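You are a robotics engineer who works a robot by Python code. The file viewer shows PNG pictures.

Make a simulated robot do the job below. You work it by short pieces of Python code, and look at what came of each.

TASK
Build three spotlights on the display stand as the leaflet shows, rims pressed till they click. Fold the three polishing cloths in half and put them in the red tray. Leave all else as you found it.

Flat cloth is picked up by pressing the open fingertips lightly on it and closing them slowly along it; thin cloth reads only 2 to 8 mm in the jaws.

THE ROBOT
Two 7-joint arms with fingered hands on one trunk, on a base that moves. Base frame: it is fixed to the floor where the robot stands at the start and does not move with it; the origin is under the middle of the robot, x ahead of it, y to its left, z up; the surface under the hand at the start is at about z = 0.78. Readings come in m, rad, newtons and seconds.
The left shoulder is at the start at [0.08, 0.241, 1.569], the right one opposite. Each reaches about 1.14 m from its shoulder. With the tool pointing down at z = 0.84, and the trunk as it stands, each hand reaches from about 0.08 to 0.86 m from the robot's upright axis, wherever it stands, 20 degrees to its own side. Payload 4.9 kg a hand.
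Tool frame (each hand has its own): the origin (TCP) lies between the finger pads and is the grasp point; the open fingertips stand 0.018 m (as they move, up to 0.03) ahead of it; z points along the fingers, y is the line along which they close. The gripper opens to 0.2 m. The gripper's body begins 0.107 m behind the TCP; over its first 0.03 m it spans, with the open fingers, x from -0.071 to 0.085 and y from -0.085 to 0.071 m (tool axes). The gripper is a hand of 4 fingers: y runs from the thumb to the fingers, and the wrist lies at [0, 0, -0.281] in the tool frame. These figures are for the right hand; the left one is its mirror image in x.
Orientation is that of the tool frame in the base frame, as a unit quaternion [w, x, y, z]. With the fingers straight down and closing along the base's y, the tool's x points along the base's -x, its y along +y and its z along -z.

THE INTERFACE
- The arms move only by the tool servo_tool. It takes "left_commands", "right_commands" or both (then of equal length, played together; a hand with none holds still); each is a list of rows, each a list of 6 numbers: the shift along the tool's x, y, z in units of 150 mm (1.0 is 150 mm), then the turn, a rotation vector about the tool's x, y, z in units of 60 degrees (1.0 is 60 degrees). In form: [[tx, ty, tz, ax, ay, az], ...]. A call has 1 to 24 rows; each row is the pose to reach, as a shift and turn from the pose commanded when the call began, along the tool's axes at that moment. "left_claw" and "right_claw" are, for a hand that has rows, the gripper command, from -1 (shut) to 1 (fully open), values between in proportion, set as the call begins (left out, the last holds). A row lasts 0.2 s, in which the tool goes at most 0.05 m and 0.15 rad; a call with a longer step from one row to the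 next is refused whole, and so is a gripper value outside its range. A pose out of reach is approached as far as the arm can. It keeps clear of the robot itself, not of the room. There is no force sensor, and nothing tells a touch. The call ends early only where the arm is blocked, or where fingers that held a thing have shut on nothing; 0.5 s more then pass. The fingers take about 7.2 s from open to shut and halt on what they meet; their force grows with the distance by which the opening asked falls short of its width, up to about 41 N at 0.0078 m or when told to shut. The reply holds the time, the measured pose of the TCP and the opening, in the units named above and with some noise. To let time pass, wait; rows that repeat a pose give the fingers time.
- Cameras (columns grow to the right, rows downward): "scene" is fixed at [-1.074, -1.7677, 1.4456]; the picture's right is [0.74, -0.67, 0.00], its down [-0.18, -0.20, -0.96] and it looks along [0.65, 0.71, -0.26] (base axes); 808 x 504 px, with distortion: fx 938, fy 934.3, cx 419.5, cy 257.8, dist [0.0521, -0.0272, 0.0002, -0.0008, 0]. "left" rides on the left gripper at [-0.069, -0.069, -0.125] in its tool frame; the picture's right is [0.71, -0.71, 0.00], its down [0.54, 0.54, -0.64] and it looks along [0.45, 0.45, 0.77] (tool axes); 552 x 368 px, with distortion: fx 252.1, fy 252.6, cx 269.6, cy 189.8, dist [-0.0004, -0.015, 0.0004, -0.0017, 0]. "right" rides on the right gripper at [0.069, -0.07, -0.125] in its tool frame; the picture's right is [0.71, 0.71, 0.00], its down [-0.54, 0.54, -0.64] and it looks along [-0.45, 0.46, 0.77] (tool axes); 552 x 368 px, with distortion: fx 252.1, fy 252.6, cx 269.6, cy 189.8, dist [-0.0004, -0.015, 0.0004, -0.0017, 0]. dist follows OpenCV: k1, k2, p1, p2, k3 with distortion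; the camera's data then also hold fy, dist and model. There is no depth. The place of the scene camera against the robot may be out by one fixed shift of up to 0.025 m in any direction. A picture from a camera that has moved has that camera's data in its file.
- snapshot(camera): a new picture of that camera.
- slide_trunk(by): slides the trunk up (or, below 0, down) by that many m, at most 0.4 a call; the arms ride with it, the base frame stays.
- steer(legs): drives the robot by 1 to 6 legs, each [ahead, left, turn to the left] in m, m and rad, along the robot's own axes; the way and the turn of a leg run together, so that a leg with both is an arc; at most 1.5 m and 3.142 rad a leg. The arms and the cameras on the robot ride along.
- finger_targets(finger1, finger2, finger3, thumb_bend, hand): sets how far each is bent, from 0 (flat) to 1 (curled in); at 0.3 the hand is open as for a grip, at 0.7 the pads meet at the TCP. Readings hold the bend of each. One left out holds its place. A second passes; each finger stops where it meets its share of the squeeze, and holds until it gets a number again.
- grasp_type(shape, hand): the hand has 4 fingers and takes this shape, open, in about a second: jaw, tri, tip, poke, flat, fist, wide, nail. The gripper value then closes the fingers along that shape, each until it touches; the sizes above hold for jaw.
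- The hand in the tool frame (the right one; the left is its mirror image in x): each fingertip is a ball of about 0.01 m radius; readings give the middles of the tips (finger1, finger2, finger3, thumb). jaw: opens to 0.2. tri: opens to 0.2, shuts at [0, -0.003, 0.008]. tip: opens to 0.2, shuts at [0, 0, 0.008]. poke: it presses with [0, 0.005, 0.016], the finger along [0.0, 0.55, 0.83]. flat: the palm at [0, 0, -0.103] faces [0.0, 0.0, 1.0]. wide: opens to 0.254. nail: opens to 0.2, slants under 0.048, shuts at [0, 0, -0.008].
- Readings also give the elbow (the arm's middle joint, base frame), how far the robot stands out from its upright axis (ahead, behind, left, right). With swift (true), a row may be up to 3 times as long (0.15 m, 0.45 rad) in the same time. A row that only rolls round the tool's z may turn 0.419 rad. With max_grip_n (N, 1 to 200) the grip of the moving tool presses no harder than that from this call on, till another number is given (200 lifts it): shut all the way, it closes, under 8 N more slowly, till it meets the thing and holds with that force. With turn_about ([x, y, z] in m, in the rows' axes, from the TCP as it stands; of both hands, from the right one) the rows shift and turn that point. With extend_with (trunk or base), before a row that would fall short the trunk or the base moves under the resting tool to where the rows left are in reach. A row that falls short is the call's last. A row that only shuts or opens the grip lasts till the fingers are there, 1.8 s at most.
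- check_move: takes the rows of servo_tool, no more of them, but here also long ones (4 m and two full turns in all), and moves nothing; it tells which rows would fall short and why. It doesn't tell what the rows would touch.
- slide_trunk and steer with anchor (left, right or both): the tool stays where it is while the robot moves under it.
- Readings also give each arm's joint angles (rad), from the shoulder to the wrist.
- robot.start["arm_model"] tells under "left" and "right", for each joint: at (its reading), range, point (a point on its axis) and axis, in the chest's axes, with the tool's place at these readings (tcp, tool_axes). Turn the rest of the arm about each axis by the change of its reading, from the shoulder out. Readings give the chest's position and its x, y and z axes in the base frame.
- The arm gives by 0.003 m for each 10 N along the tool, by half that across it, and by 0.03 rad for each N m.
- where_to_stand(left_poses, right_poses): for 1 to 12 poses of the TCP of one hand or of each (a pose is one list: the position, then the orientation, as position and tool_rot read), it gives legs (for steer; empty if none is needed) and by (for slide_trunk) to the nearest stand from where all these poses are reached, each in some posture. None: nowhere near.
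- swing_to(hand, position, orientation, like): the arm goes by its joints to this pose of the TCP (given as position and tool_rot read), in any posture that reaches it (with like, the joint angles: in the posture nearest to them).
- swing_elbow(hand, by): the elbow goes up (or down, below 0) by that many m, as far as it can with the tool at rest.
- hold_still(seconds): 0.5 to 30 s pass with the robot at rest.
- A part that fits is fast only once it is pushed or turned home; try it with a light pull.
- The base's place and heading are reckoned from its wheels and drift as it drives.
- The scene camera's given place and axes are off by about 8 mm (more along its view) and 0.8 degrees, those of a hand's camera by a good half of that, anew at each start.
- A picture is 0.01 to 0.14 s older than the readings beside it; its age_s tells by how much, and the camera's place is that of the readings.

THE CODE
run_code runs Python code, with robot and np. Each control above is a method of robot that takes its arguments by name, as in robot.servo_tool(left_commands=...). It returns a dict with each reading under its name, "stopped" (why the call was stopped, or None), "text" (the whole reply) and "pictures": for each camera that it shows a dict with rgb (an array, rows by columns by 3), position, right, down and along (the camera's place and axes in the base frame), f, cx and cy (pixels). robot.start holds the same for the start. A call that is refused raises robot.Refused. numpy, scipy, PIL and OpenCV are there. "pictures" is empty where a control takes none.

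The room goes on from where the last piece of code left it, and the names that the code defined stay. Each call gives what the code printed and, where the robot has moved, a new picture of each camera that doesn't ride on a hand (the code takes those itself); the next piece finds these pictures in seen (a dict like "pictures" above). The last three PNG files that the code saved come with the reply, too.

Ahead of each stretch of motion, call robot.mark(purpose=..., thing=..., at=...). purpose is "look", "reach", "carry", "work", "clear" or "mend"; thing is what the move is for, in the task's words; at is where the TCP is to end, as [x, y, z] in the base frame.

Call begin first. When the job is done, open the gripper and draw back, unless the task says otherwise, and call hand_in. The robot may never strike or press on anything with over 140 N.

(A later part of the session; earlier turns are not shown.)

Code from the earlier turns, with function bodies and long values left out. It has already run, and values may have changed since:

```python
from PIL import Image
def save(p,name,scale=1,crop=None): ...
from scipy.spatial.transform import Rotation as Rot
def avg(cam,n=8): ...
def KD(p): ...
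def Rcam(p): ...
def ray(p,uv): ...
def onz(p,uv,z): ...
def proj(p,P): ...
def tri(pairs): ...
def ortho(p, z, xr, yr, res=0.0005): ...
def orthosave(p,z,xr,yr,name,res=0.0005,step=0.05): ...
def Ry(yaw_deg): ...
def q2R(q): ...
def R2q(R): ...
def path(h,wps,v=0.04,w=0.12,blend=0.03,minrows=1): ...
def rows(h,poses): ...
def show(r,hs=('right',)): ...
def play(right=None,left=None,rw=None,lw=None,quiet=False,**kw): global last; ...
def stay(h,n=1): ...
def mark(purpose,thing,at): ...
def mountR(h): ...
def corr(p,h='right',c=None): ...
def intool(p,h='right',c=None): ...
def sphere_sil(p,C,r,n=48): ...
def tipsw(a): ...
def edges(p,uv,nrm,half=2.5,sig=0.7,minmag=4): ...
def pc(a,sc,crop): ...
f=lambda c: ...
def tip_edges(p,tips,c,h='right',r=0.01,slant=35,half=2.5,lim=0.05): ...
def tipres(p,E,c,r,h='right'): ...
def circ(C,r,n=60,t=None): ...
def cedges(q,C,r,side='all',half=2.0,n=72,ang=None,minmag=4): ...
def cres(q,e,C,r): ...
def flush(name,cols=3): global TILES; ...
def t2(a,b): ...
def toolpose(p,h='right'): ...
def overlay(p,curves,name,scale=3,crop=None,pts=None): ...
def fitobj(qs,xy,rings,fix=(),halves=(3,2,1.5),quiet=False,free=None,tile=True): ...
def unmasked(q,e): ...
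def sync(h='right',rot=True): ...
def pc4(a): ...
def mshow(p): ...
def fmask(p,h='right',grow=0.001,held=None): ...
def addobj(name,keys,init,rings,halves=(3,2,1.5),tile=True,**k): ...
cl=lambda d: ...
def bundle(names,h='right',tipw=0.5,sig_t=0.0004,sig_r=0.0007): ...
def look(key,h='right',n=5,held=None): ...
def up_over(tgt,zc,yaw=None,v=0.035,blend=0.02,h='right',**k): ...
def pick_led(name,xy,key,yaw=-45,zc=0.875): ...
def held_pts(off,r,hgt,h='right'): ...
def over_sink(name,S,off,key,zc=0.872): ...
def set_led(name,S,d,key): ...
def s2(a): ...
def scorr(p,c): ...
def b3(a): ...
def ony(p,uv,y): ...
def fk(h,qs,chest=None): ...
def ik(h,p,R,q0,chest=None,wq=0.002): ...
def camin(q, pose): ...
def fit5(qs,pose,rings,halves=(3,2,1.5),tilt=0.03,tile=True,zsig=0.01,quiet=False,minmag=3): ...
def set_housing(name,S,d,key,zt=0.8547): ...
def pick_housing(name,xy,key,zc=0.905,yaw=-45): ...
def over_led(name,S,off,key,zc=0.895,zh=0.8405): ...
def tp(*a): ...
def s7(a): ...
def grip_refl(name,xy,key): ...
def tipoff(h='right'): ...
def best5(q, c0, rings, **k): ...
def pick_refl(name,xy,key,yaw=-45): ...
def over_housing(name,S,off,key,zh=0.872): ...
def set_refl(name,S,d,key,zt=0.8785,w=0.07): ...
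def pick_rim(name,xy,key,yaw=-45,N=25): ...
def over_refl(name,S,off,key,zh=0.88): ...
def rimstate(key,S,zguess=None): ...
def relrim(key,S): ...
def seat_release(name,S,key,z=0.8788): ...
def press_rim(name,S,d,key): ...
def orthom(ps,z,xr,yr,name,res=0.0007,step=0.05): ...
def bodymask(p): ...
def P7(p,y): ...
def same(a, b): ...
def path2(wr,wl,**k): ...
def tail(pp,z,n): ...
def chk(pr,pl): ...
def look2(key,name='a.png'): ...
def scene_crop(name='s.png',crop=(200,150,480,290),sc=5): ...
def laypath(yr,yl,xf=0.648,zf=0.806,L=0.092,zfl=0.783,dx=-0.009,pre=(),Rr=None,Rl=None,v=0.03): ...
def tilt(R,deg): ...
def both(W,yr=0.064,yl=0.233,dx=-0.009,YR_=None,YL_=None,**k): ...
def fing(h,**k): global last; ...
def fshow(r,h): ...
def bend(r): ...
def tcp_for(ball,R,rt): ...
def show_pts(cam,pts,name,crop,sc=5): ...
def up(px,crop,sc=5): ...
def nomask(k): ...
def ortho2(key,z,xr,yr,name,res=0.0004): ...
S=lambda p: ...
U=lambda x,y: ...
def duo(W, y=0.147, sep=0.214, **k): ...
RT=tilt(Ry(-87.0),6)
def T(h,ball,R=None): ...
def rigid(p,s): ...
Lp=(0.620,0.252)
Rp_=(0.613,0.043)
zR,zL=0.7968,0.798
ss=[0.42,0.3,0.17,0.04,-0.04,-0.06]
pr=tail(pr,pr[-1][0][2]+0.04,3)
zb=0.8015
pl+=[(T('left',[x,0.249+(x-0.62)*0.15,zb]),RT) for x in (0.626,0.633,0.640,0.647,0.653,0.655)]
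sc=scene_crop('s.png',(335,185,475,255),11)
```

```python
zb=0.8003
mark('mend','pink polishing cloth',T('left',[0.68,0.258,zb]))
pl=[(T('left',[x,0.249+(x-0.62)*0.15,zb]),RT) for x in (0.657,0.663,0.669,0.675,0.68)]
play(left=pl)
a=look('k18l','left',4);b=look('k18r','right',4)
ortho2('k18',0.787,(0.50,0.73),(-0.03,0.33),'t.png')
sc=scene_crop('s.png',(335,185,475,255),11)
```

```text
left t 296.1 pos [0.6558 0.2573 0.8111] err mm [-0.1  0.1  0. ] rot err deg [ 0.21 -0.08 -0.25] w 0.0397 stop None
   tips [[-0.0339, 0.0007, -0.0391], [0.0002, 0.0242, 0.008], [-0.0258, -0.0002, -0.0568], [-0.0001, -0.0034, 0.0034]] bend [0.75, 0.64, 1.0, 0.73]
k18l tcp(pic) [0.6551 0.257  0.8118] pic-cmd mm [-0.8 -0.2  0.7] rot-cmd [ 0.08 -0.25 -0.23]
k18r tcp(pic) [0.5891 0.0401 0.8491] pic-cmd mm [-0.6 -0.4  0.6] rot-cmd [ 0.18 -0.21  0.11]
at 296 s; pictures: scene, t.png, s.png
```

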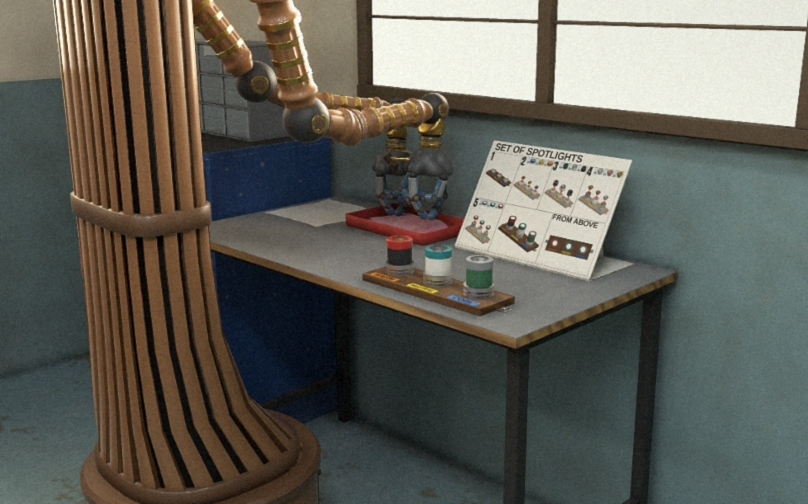

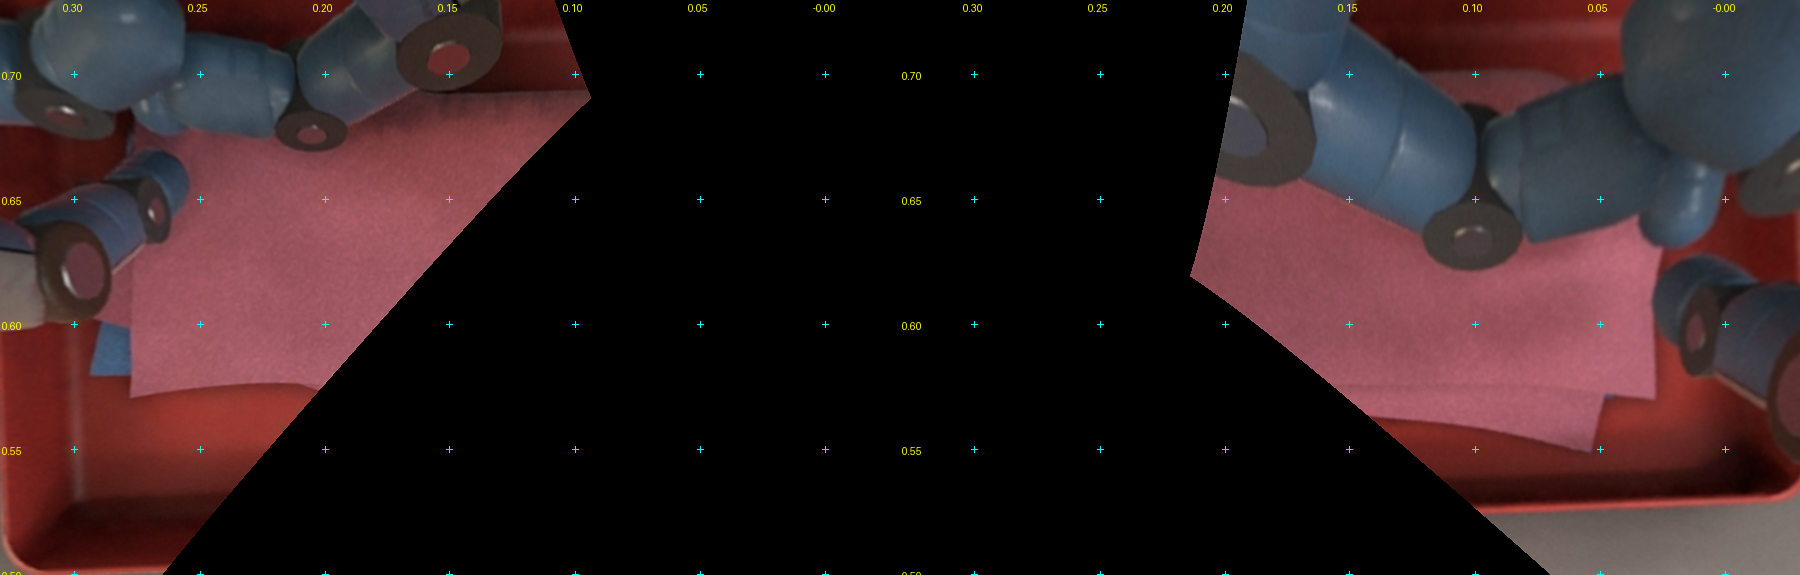

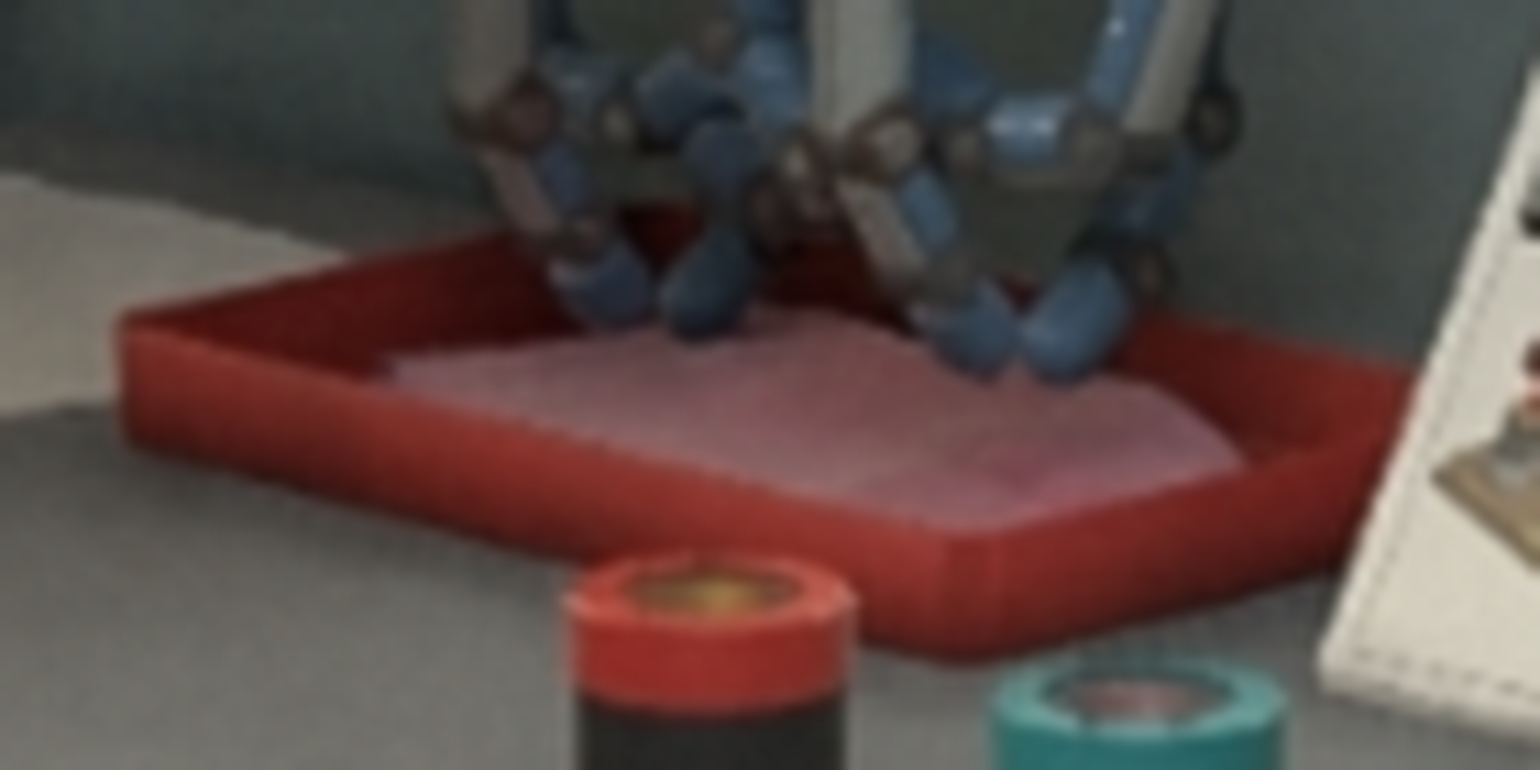

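```python
mark('mend','pink polishing cloth',T('left',[0.655,0.234,zb]))
pl=path('left',[(T('left',[0.656,0.234,zb]),None)],v=0.007)
pl=tail(pl,pl[-1][0][2]+0.03,3)
play(left=pl)
a,b=look2('k19','a.png')
ortho2('k19',0.787,(0.50,0.73),(-0.03,0.33),'t.png')
sc=scene_crop('s.png',(335,185,475,255),11)
```

```text
left t 298.9 pos [0.6316 0.2336 0.8407] err mm [-0.3  0.4 -0.4] rot err deg [ 0.22 -0.08 -0.09] w 0.0397 stop None
   tips [[-0.0339, 0.0007, -0.0391], [0.0007, 0.0258, 0.0076], [-0.0258, -0.0002, -0.0568], [-0.0001, -0.0034, 0.0034]] bend [0.75, 0.64, 1.0, 0.73]
k19l tcp(pic) [0.6314 0.2337 0.8411] pic-cmd mm [-0.5  0.5 -0. ] rot-cmd [ 0.07 -0.12 -0.11]
k19r tcp(pic) [0.5895 0.0403 0.8489] pic-cmd mm [-0.3 -0.2  0.4] rot-cmd [ 0.18 -0.19  0.12]
at 299 s; pictures: scene, a.png, t.png, s.png
```

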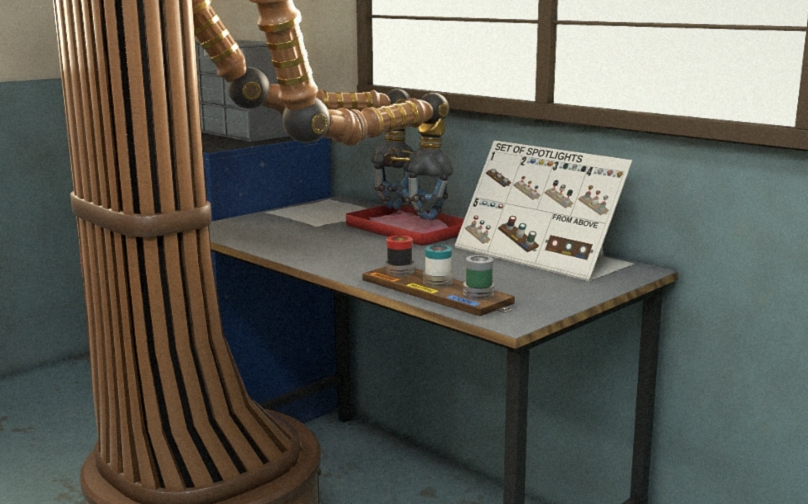

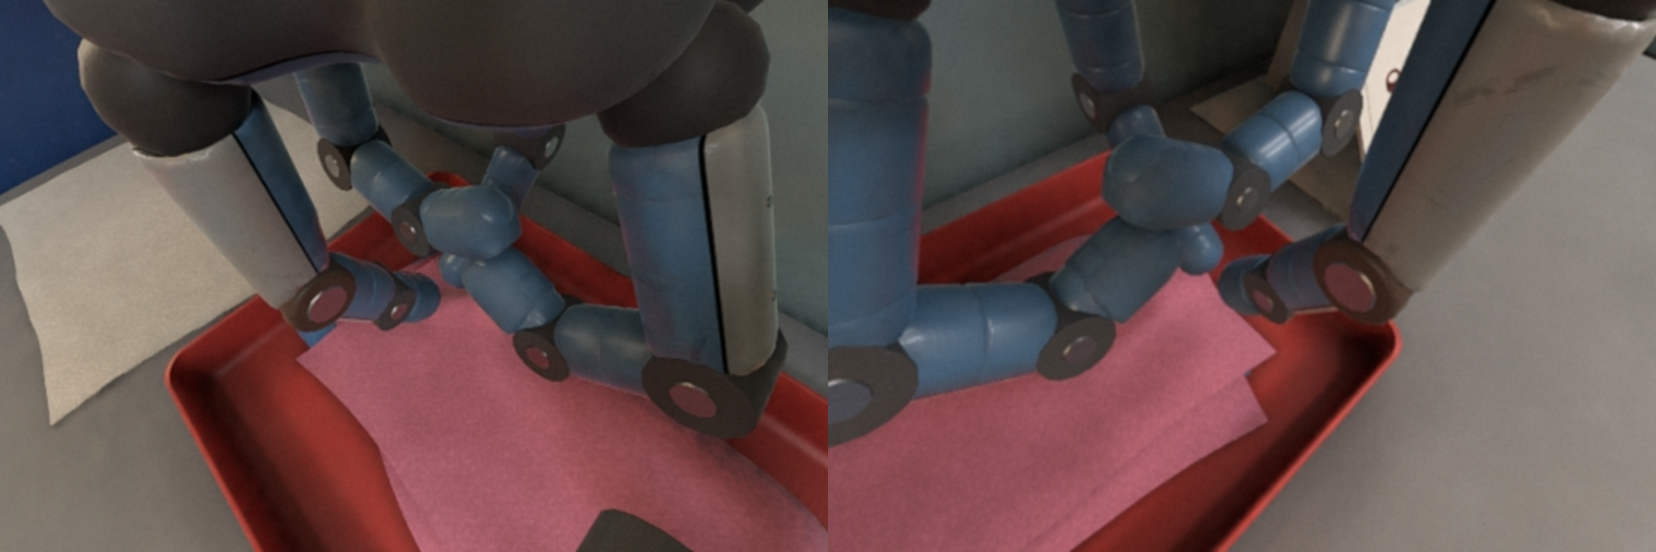

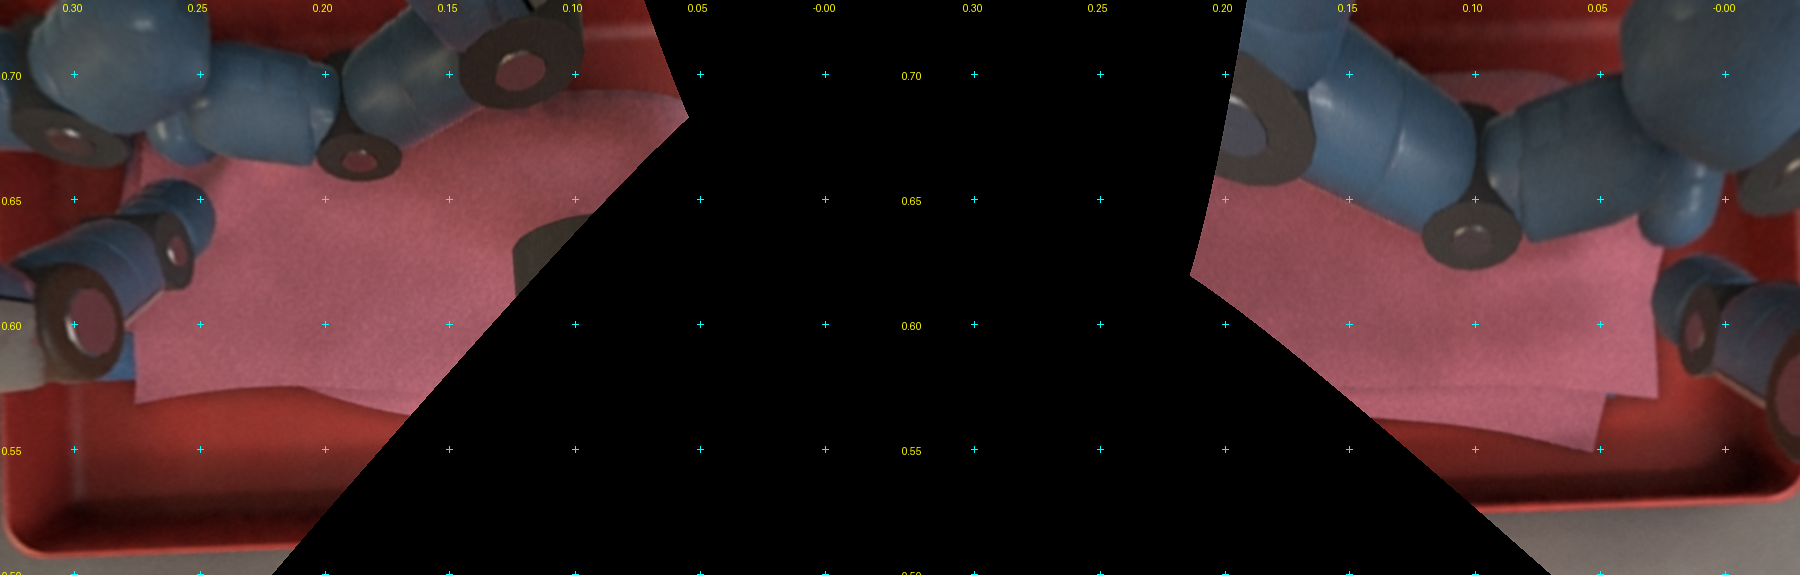

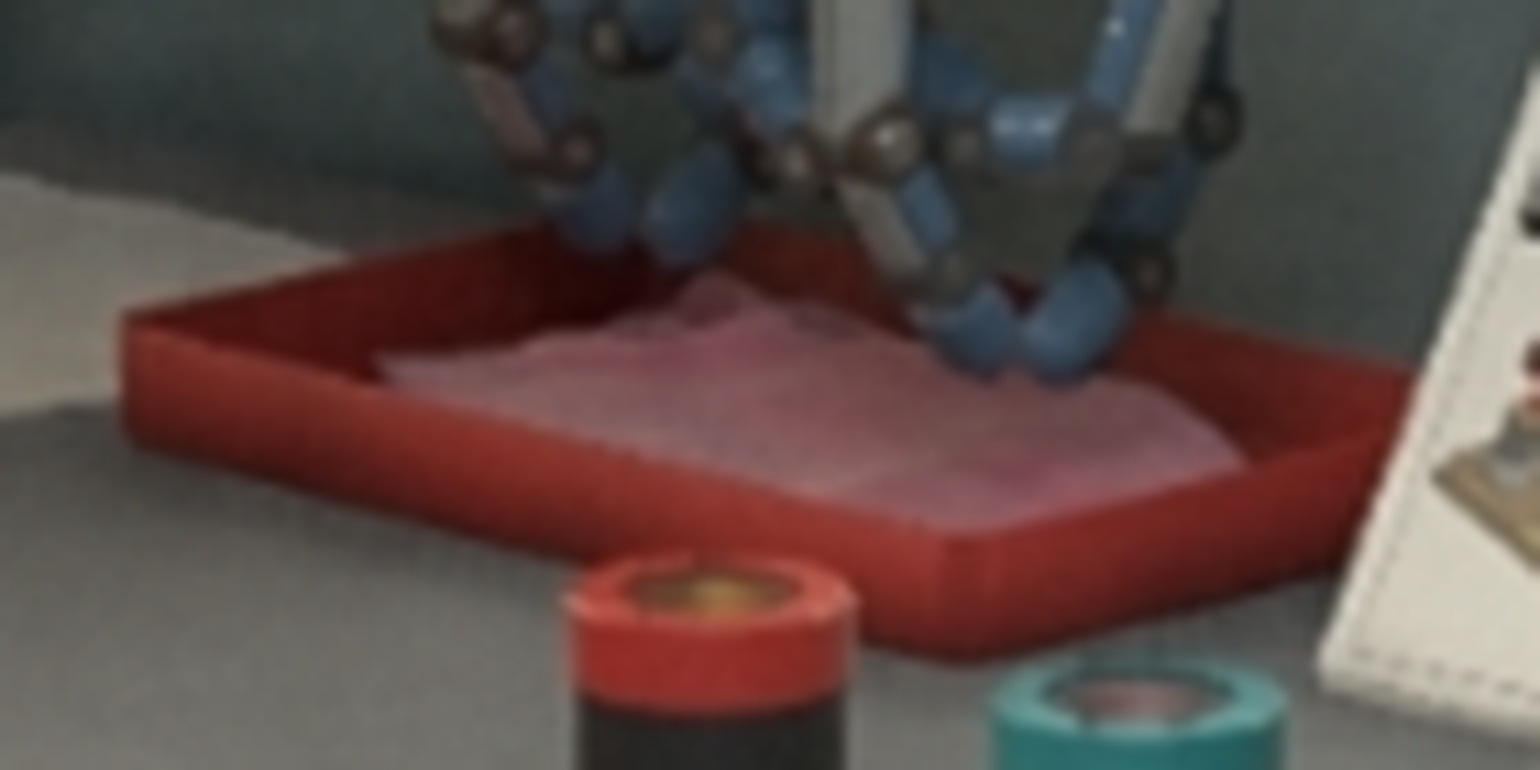

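```python
def rig(p,s,deg,m0,dm):
    th=np.radians(deg*s);c,s_=np.cos(th),np.sin(th);m0=np.array(m0)
    return m0+np.array(dm)*s+np.array([[c,-s_],[s_,c]])@(np.array(p)-m0)
Lp=(0.638,0.262);Rp_=(0.600,0.056);G=(7,(0.57,0.151),(-0.007,-0.025))
print(rig(Lp,1,*G),rig(Rp_,1,*G))
zR,zL=0.7968,0.7978
mark('mend','pink polishing cloth',T('right',[*rig(Rp_,1,*G),zR]))
pr,pl=path2([(T('right',[*Rp_,zR+0.012]),None)],[(T('left',[*Lp,zL+0.02]),None)],v=0.018)
pr=tail(pr,T('right',[*Rp_,zR])[2],3);pl=tail(pl,T('left',[*Lp,zL])[2],3)
ss=[0,0.08,0.22,0.38,0.55,0.72,0.88,0.97,1,1]
pr+=[(T('right',[*rig(Rp_,s,*G),zR]),RT) for s in ss];pl+=[(T('left',[*rig(Lp,s,*G),zL]),RT) for s in ss]
pr=tail(pr,pr[-1][0][2]+0.035,3);pl=tail(pl,pl[-1][0][2]+0.035,3)
chk(pr,pl);play(right=pr,left=pl)
a,b=look2('k20','a.png')
ortho2('k20',0.787,(0.50,0.73),(-0.03,0.33),'t.png')
sc=scene_crop('s.png',(335,185,475,255),11)
```

```text
[0.61696564 0.24445974] [0.60435397 0.0353642 ]
every row is in reach
left fingertips at the last pose, as now bent (base frame): [[0.599, 0.21, 0.882], [0.617, 0.245, 0.833], [0.6, 0.218, 0.9], [0.59, 0.244, 0.84]]
right fingertips at the last pose, as now bent (base frame): [[0.581, 0.069, 0.883], [0.602, 0.036, 0.834], [0.583, 0.061, 0.901], [0.576, 0.034, 0.841]]
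right t 303.3 pos [0.5787 0.0351 0.8445] err mm [-1.3  1.5  1. ] rot err deg [ 0.16 -0.32  0.08] w 0.0398 stop None
   tips [[0.0339, -0.0003, -0.0394], [-0.0001, 0.0239, 0.0078], [0.0259, -0.0004, -0.0569], [0.0004, -0.0035, 0.0041]] bend [0.75, 0.64, 1.0, 0.73]
left t 303.3 pos [0.593  0.2439 0.8433] err mm [ 0.1  0.2 -0.3] rot err deg [ 0.06 -0.24 -0.08] w 0.0397 stop None
   tips [[-0.0339, 0.0007, -0.0391], [0.0007, 0.0258, 0.0076], [-0.0258, -0.0002, -0.0568], [-0.0001, -0.0034, 0.0034]] bend [0.75, 0.64, 1.0, 0.73]
k20l tcp(pic) [0.5928 0.2439 0.8436] pic-cmd mm [-0.1  0.2  0.1] rot-cmd [ 0.07 -0.18 -0.11]
k20r tcp(pic) [0.5798 0.034  0.8438] pic-cmd mm [-0.2  0.5  0.3] rot-cmd [ 0.18 -0.25  0.13]
at 303 s; pictures: scene, a.png, t.png, s.png
```

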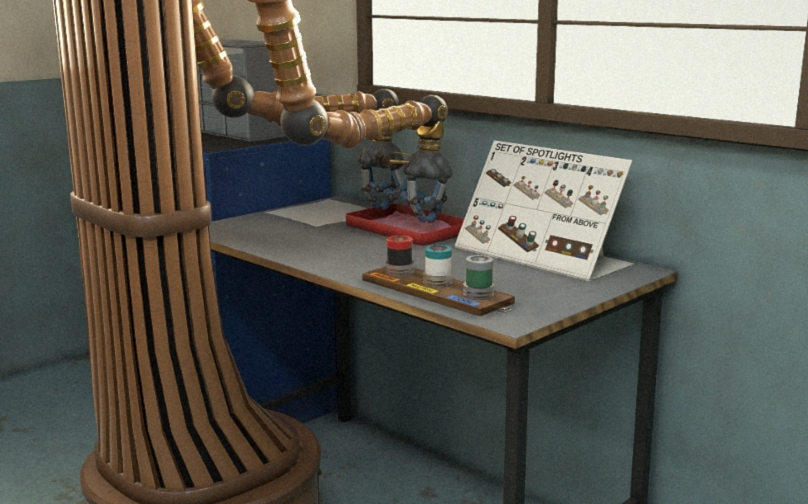

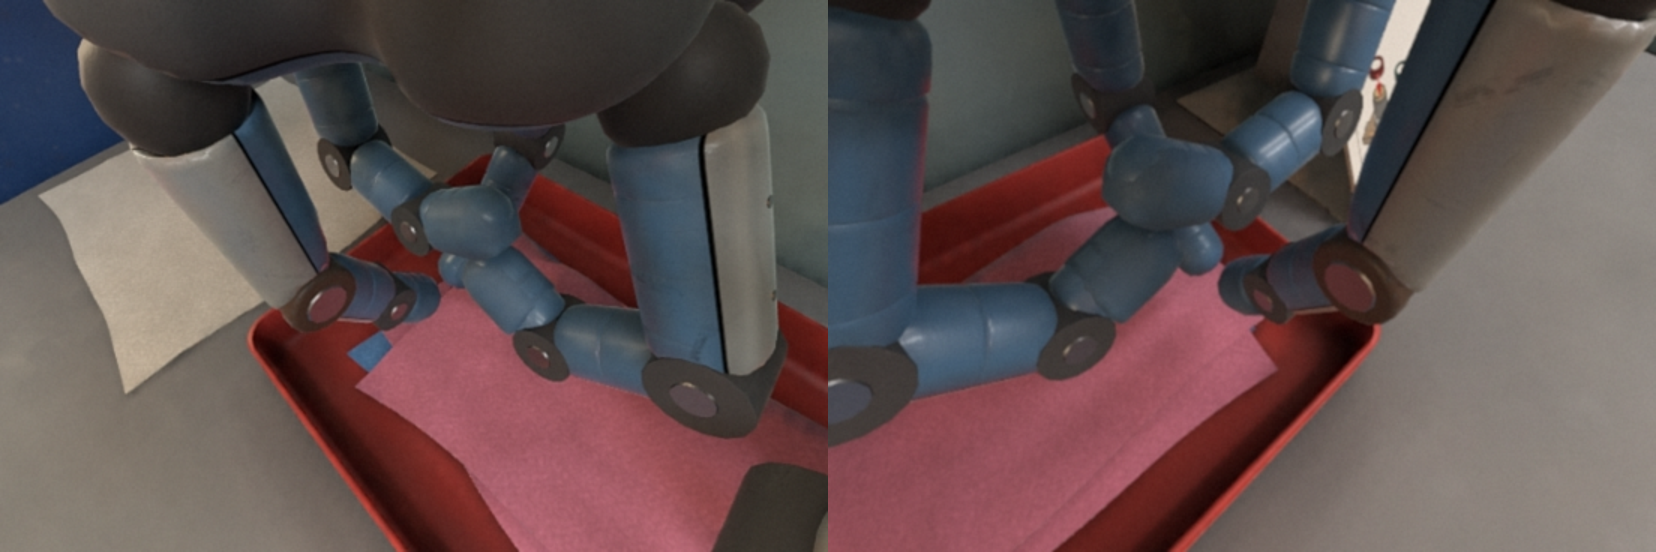

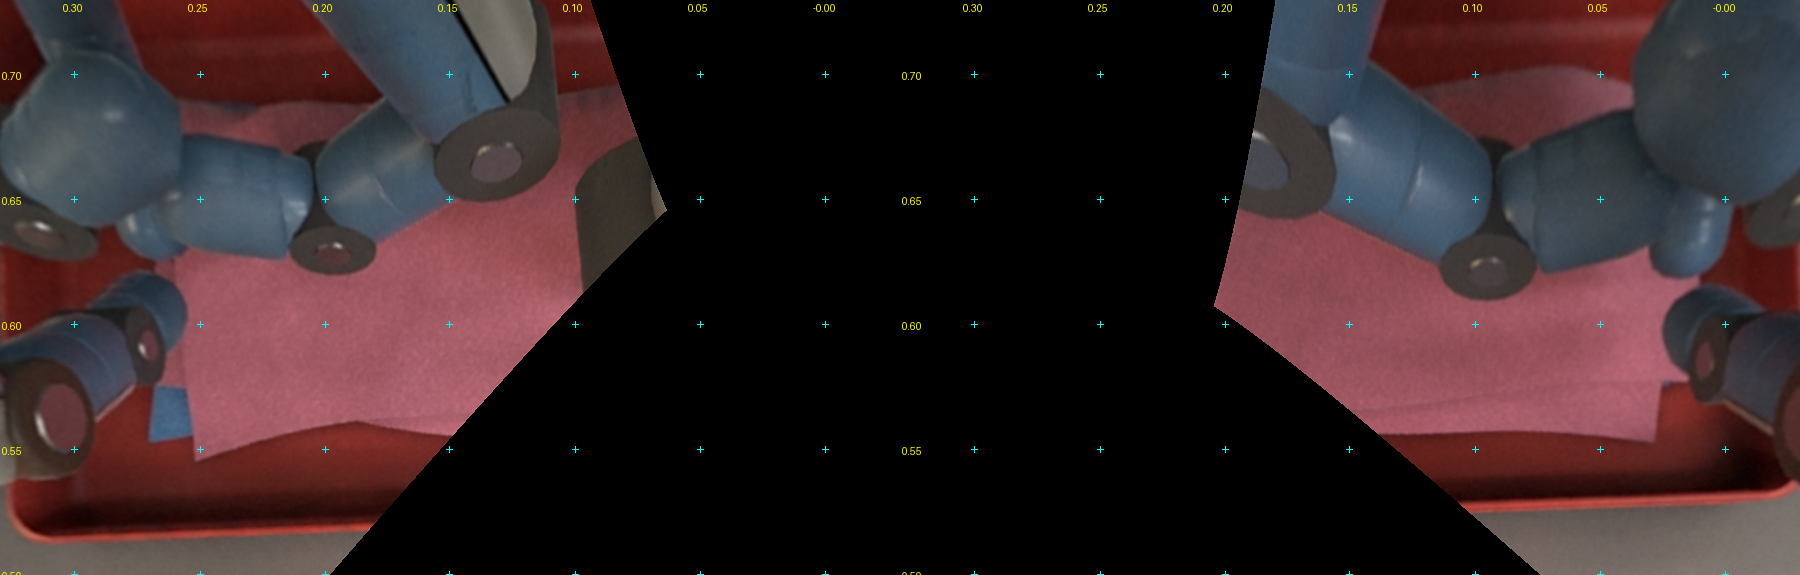

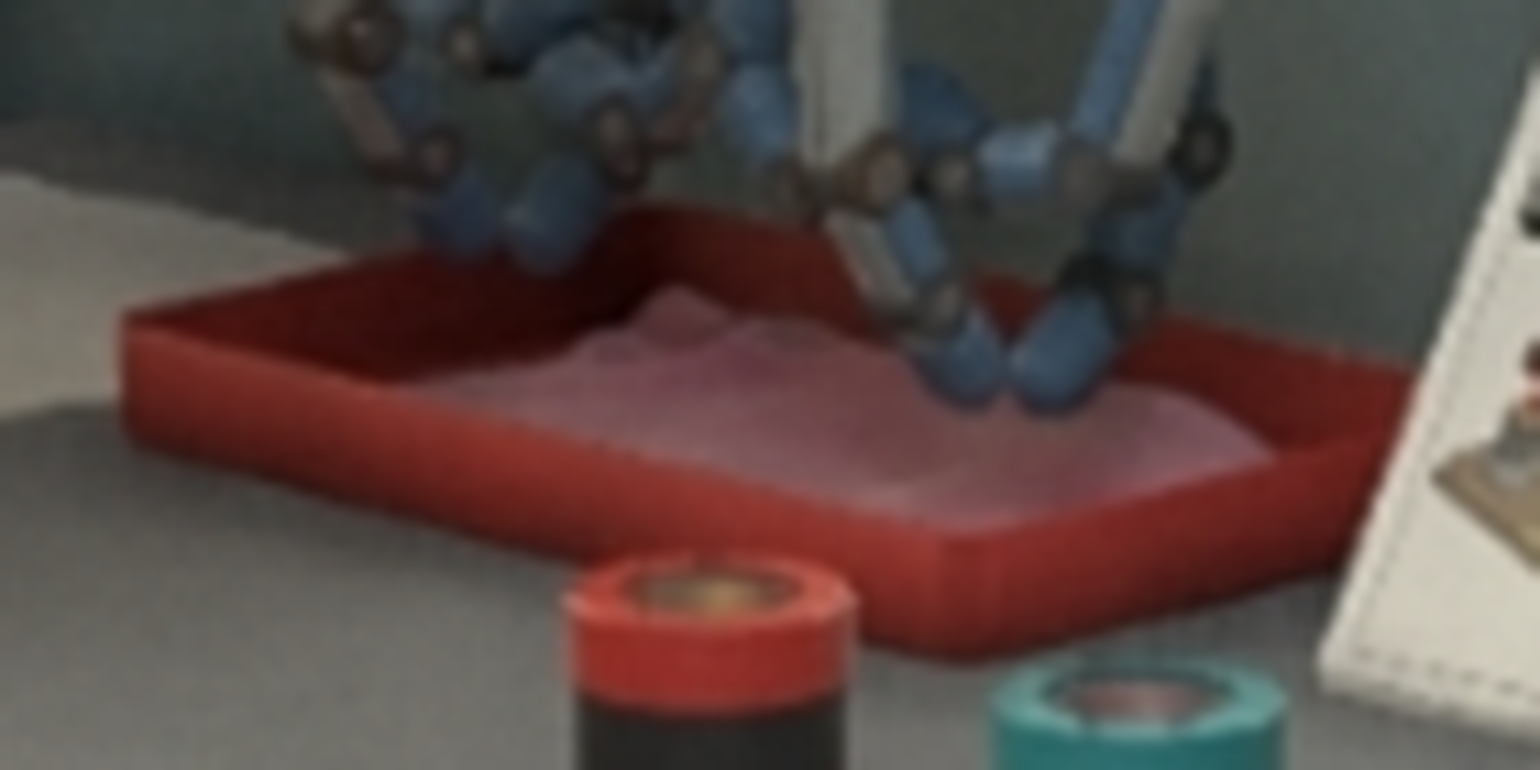

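```python
def Rz(d): return Rot.from_euler('z',d,degrees=True).as_matrix()
def aim(th,f,tt,tf):
    # pose with thumb ball at th and finger-2 ball along th->f ; tt,tf tool-frame tips
    d=np.array(f)-np.array(th);yaw=np.degrees(np.arctan2(d[1],d[0]));el=np.degrees(np.arctan2(d[2],np.hypot(d[0],d[1])))
    e=np.array(tf)-np.array(tt);el0=np.degrees(np.arctan2(-e[2],e[1]))
    R=Rz(yaw)@Rot.from_euler('y',-(el-el0),degrees=True).as_matrix()@Ry(-90)
    return np.array(th)-R@np.array(tt),R
tt=np.array([0,-0.0034,0.0034]);TH=np.array([0.586,0.268,0.7952])
p0,R0=aim(TH,[0.645,0.2465,0.7997],tt,[0,0.060,0.008]);print(p0,p0+R0@[0,0.06,0.008])
mark('mend','pink polishing cloth',p0)
fing('left',finger2=0.5)
pl=tail(path('left',[(p0+[0,0,0.025],R0)],v=0.01,w=0.06),p0[2],5)
play(left=pl)
a=look('k21l','left',4);b=look('k21r','right',2)
Image.fromarray(a['rgb']).rotate(180).crop((100,80,460,368)).resize((1440,1152),Image.BICUBIC).save('a.png')
ortho2('k21',0.787,(0.50,0.73),(-0.03,0.33),'t.png')
```

```text
[0.58870314 0.26701496 0.79905263] [0.64557197 0.24629157 0.79974362]
left t 304.6 None bend [0.75, 0.57, 1.0, 0.73] tips [[-0.0339, 0.0007, -0.0391], [0.0002, 0.0421, 0.007], [-0.0258, -0.0002, -0.0568], [-0.0001, -0.0034, 0.0034]] w 0.0397
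left t 308.0 pos [0.5886 0.2668 0.7998] err mm [-0.1 -0.2  0.7] rot err deg [-0.12 -0.05  0.01] w 0.0388 stop None
   tips [[-0.0339, 0.0007, -0.0391], [-0.0002, 0.0594, 0.0079], [-0.0258, -0.0002, -0.0568], [-0.0001, -0.0011, 0.0031]] bend [0.75, 0.5, 1.0, 0.74]
k21l tcp(pic) [0.5882 0.267  0.8002] pic-cmd mm [-0.5 -0.   1.2] rot-cmd [-0.18 -0.01  0.01]
k21r tcp(pic) [0.5794 0.0339 0.8438] pic-cmd mm [-0.6  0.3  0.3] rot-cmd [ 0.16 -0.2   0.13]
at 308 s; pictures: scene, a.png, t.png
```

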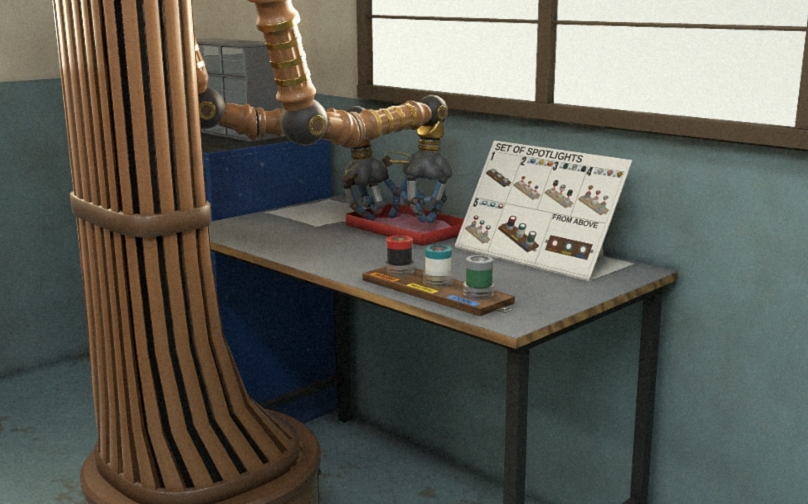

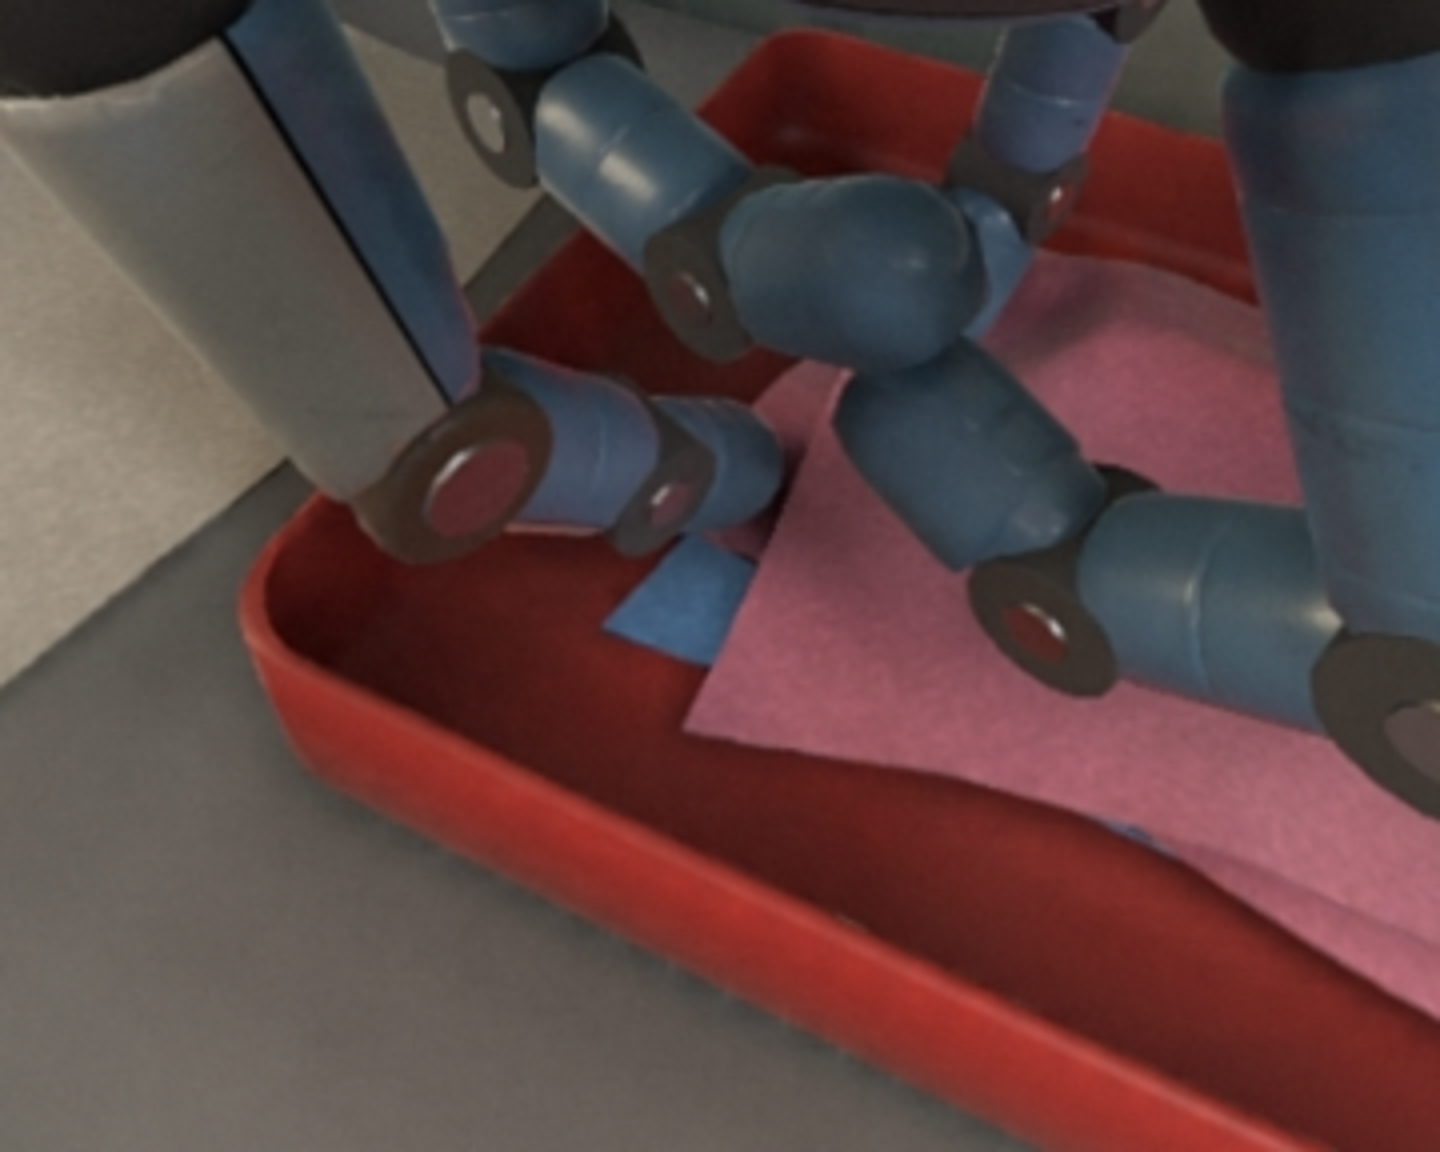

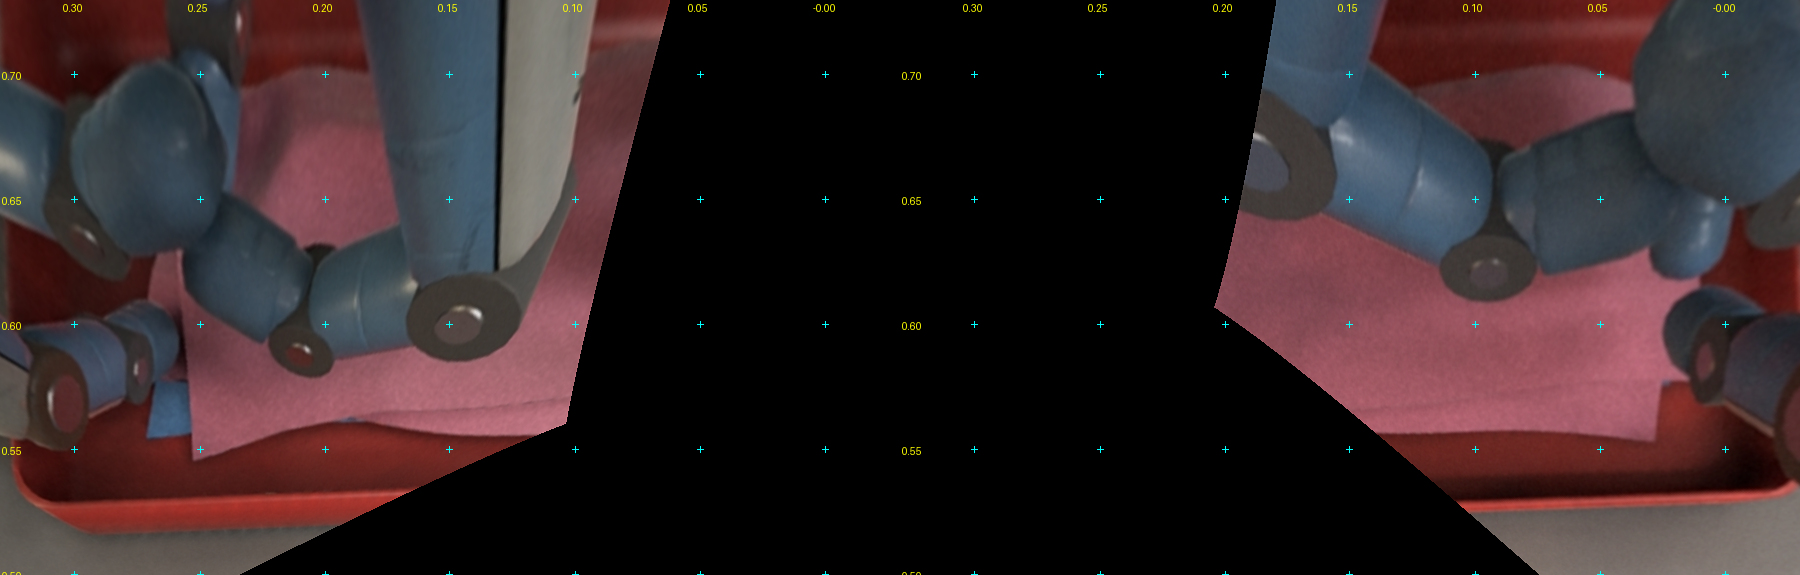

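```python
mark('mend','pink polishing cloth',p0)
fing('left',finger2=0.42)
p1,R1=aim(TH+[0,0,-0.0003],[0.665,0.2485,0.7995],tt,[0,0.080,0.008])
play(left=path('left',[(p1,R1)],minrows=3))
a=look('k22l','left',3);b=look('k22r','right',2)
Image.fromarray(a['rgb']).rotate(180).crop((100,80,460,368)).resize((1440,1152),Image.BICUBIC).save('a.png')
ortho2('k22',0.787,(0.50,0.73),(-0.03,0.33),'t.png')
```

```text
left t 309.0 None bend [0.75, 0.42, 1.0, 0.74] tips [[-0.0339, 0.0007, -0.0391], [0.0001, 0.0803, 0.0081], [-0.0258, -0.0002, -0.0568], [-0.0001, -0.0011, 0.0031]] w 0.0388
left t 310.2 pos [0.5883 0.2671 0.7996] err mm [-0.6 -0.2  0.9] rot err deg [0.04 0.1  0.2 ] w 0.0388 stop None
   tips [[-0.0339, 0.0007, -0.0391], [0.0001, 0.0803, 0.0081], [-0.0258, -0.0002, -0.0568], [-0.0001, -0.0011, 0.0031]] bend [0.75, 0.42, 1.0, 0.74]
k22l tcp(pic) [0.5879 0.2673 0.8   ] pic-cmd mm [-1.  -0.   1.3] rot-cmd [-0.04  0.03  0.13]
k22r tcp(pic) [0.5795 0.0338 0.8438] pic-cmd mm [-0.5  0.2  0.3] rot-cmd [ 0.16 -0.2   0.13]
at 310 s; pictures: scene, a.png, t.png
```

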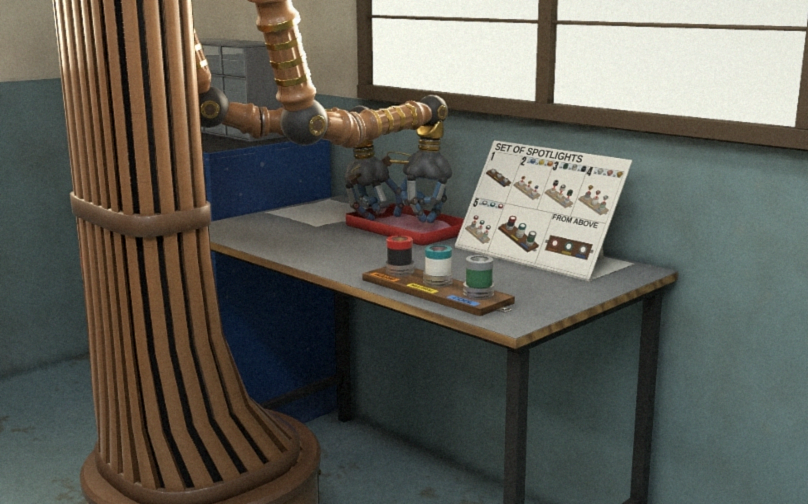

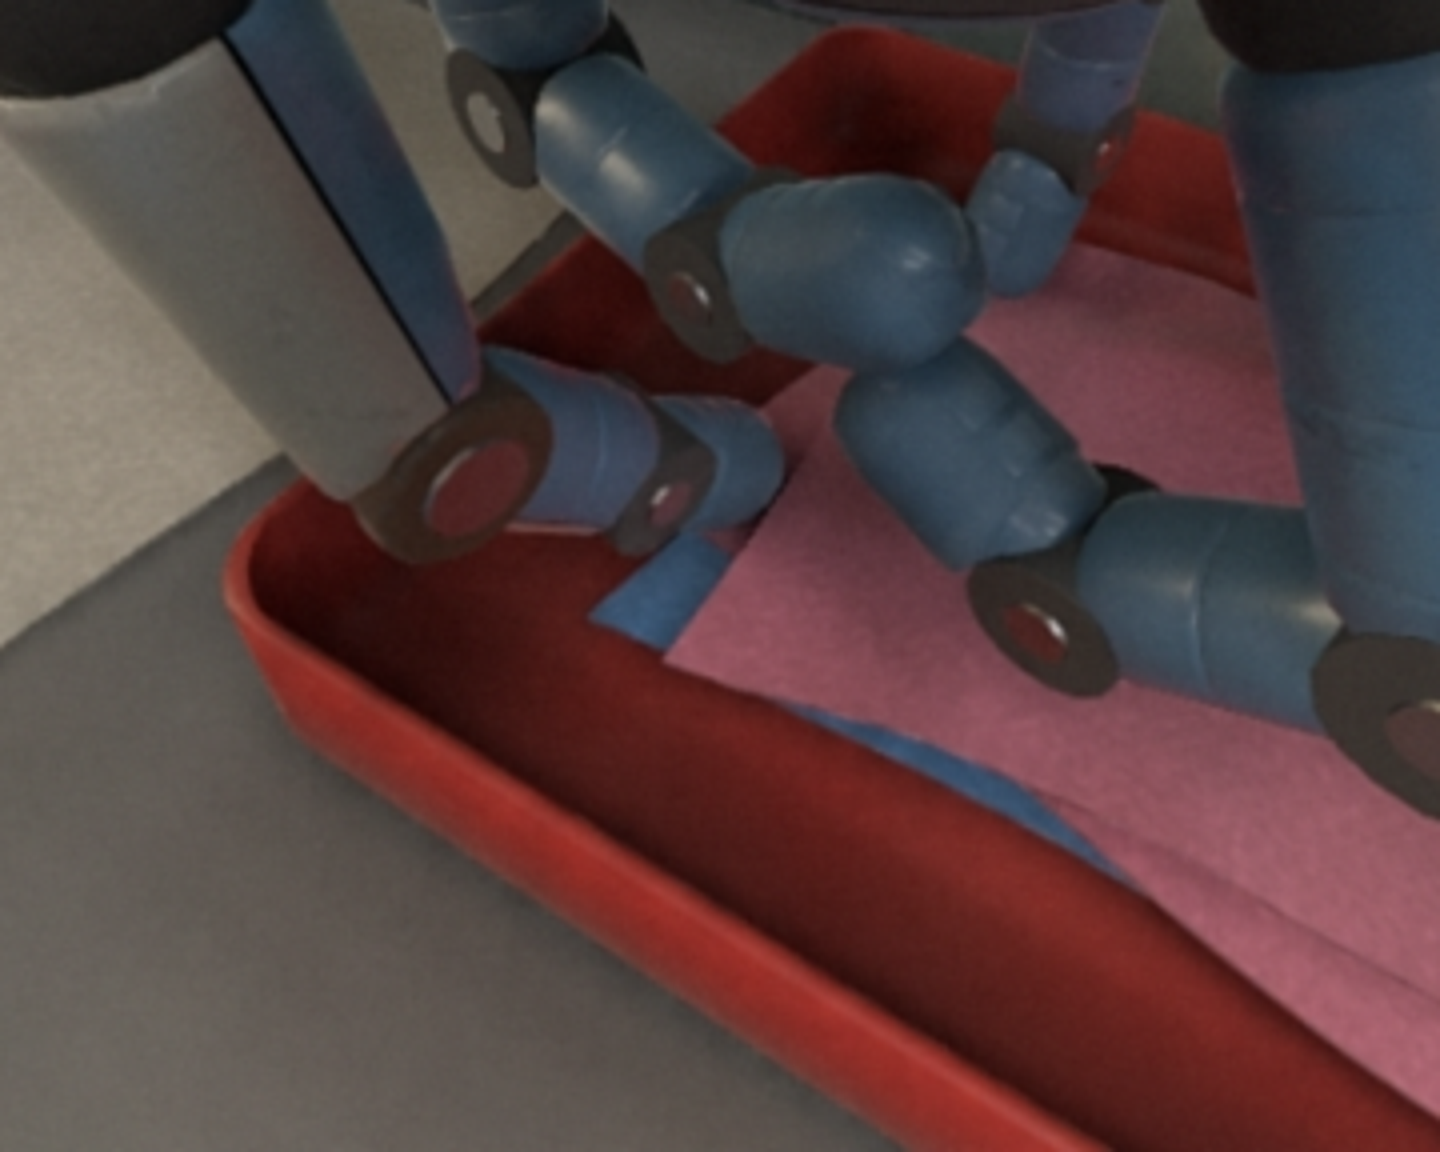

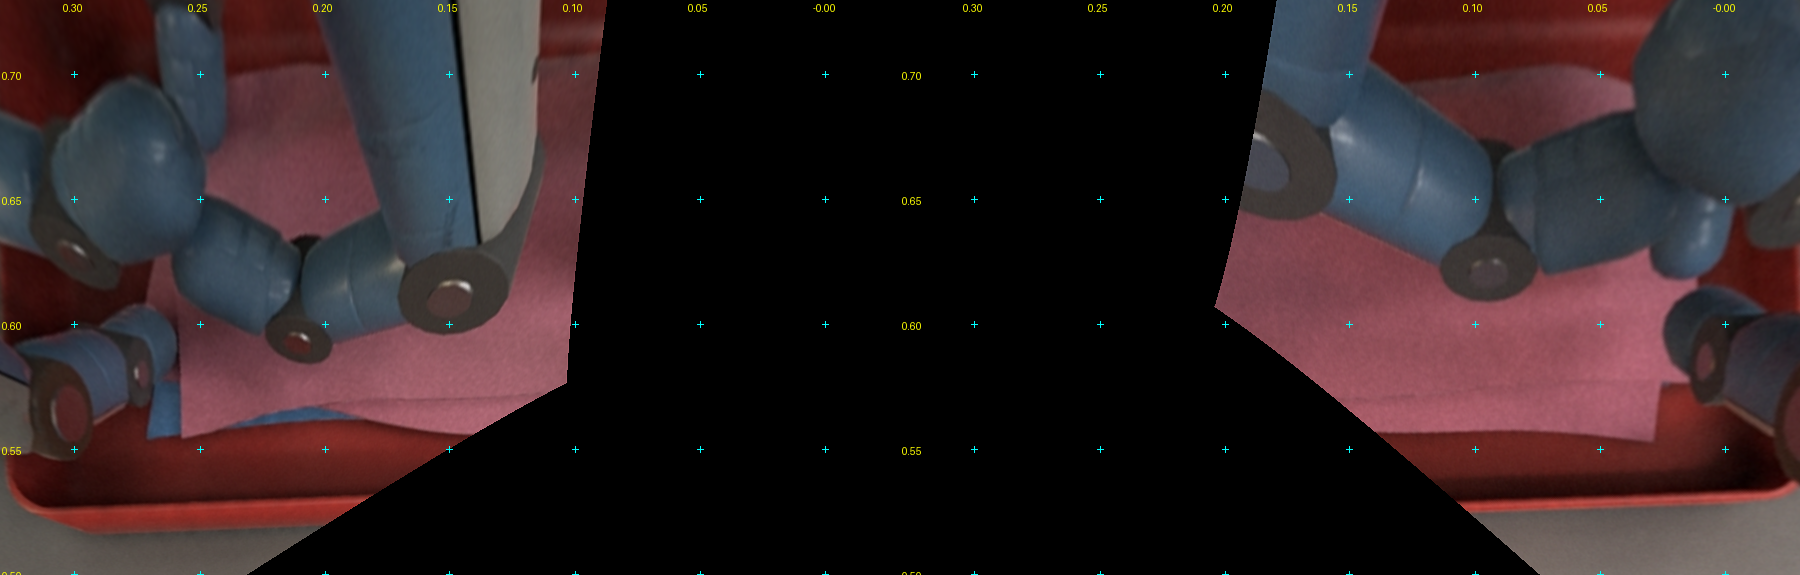

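```python
p1,R1=aim(TH+[0,0,-0.0005],[0.665,0.2515,0.7978],tt,[0,0.080,0.008])
play(left=path('left',[(p1,R1)],minrows=2),quiet=True)
fing('left',finger2=0.34)
a=look('k23l','left',3);b=look('k23r','right',2)
Image.fromarray(a['rgb']).rotate(180).crop((100,80,460,368)).resize((1440,1152),Image.BICUBIC).save('a.png')
ortho2('k23',0.787,(0.50,0.73),(-0.03,0.33),'t.png')
```

```text
left t 312.4 None bend [0.75, 0.35, 1.0, 0.73] tips [[-0.0339, 0.0007, -0.0391], [-0.0003, 0.0976, 0.0076], [-0.0258, -0.0002, -0.0568], [0.001, -0.0017, 0.002]] w 0.0382
k23l tcp(pic) [0.5879 0.2675 0.7991] pic-cmd mm [-1.1  0.2  0.7] rot-cmd [-0.11  0.09 -0.16]
k23r tcp(pic) [0.5795 0.0337 0.8438] pic-cmd mm [-0.5  0.1  0.2] rot-cmd [ 0.17 -0.19  0.13]
at 312 s; pictures: scene, a.png, t.png
```

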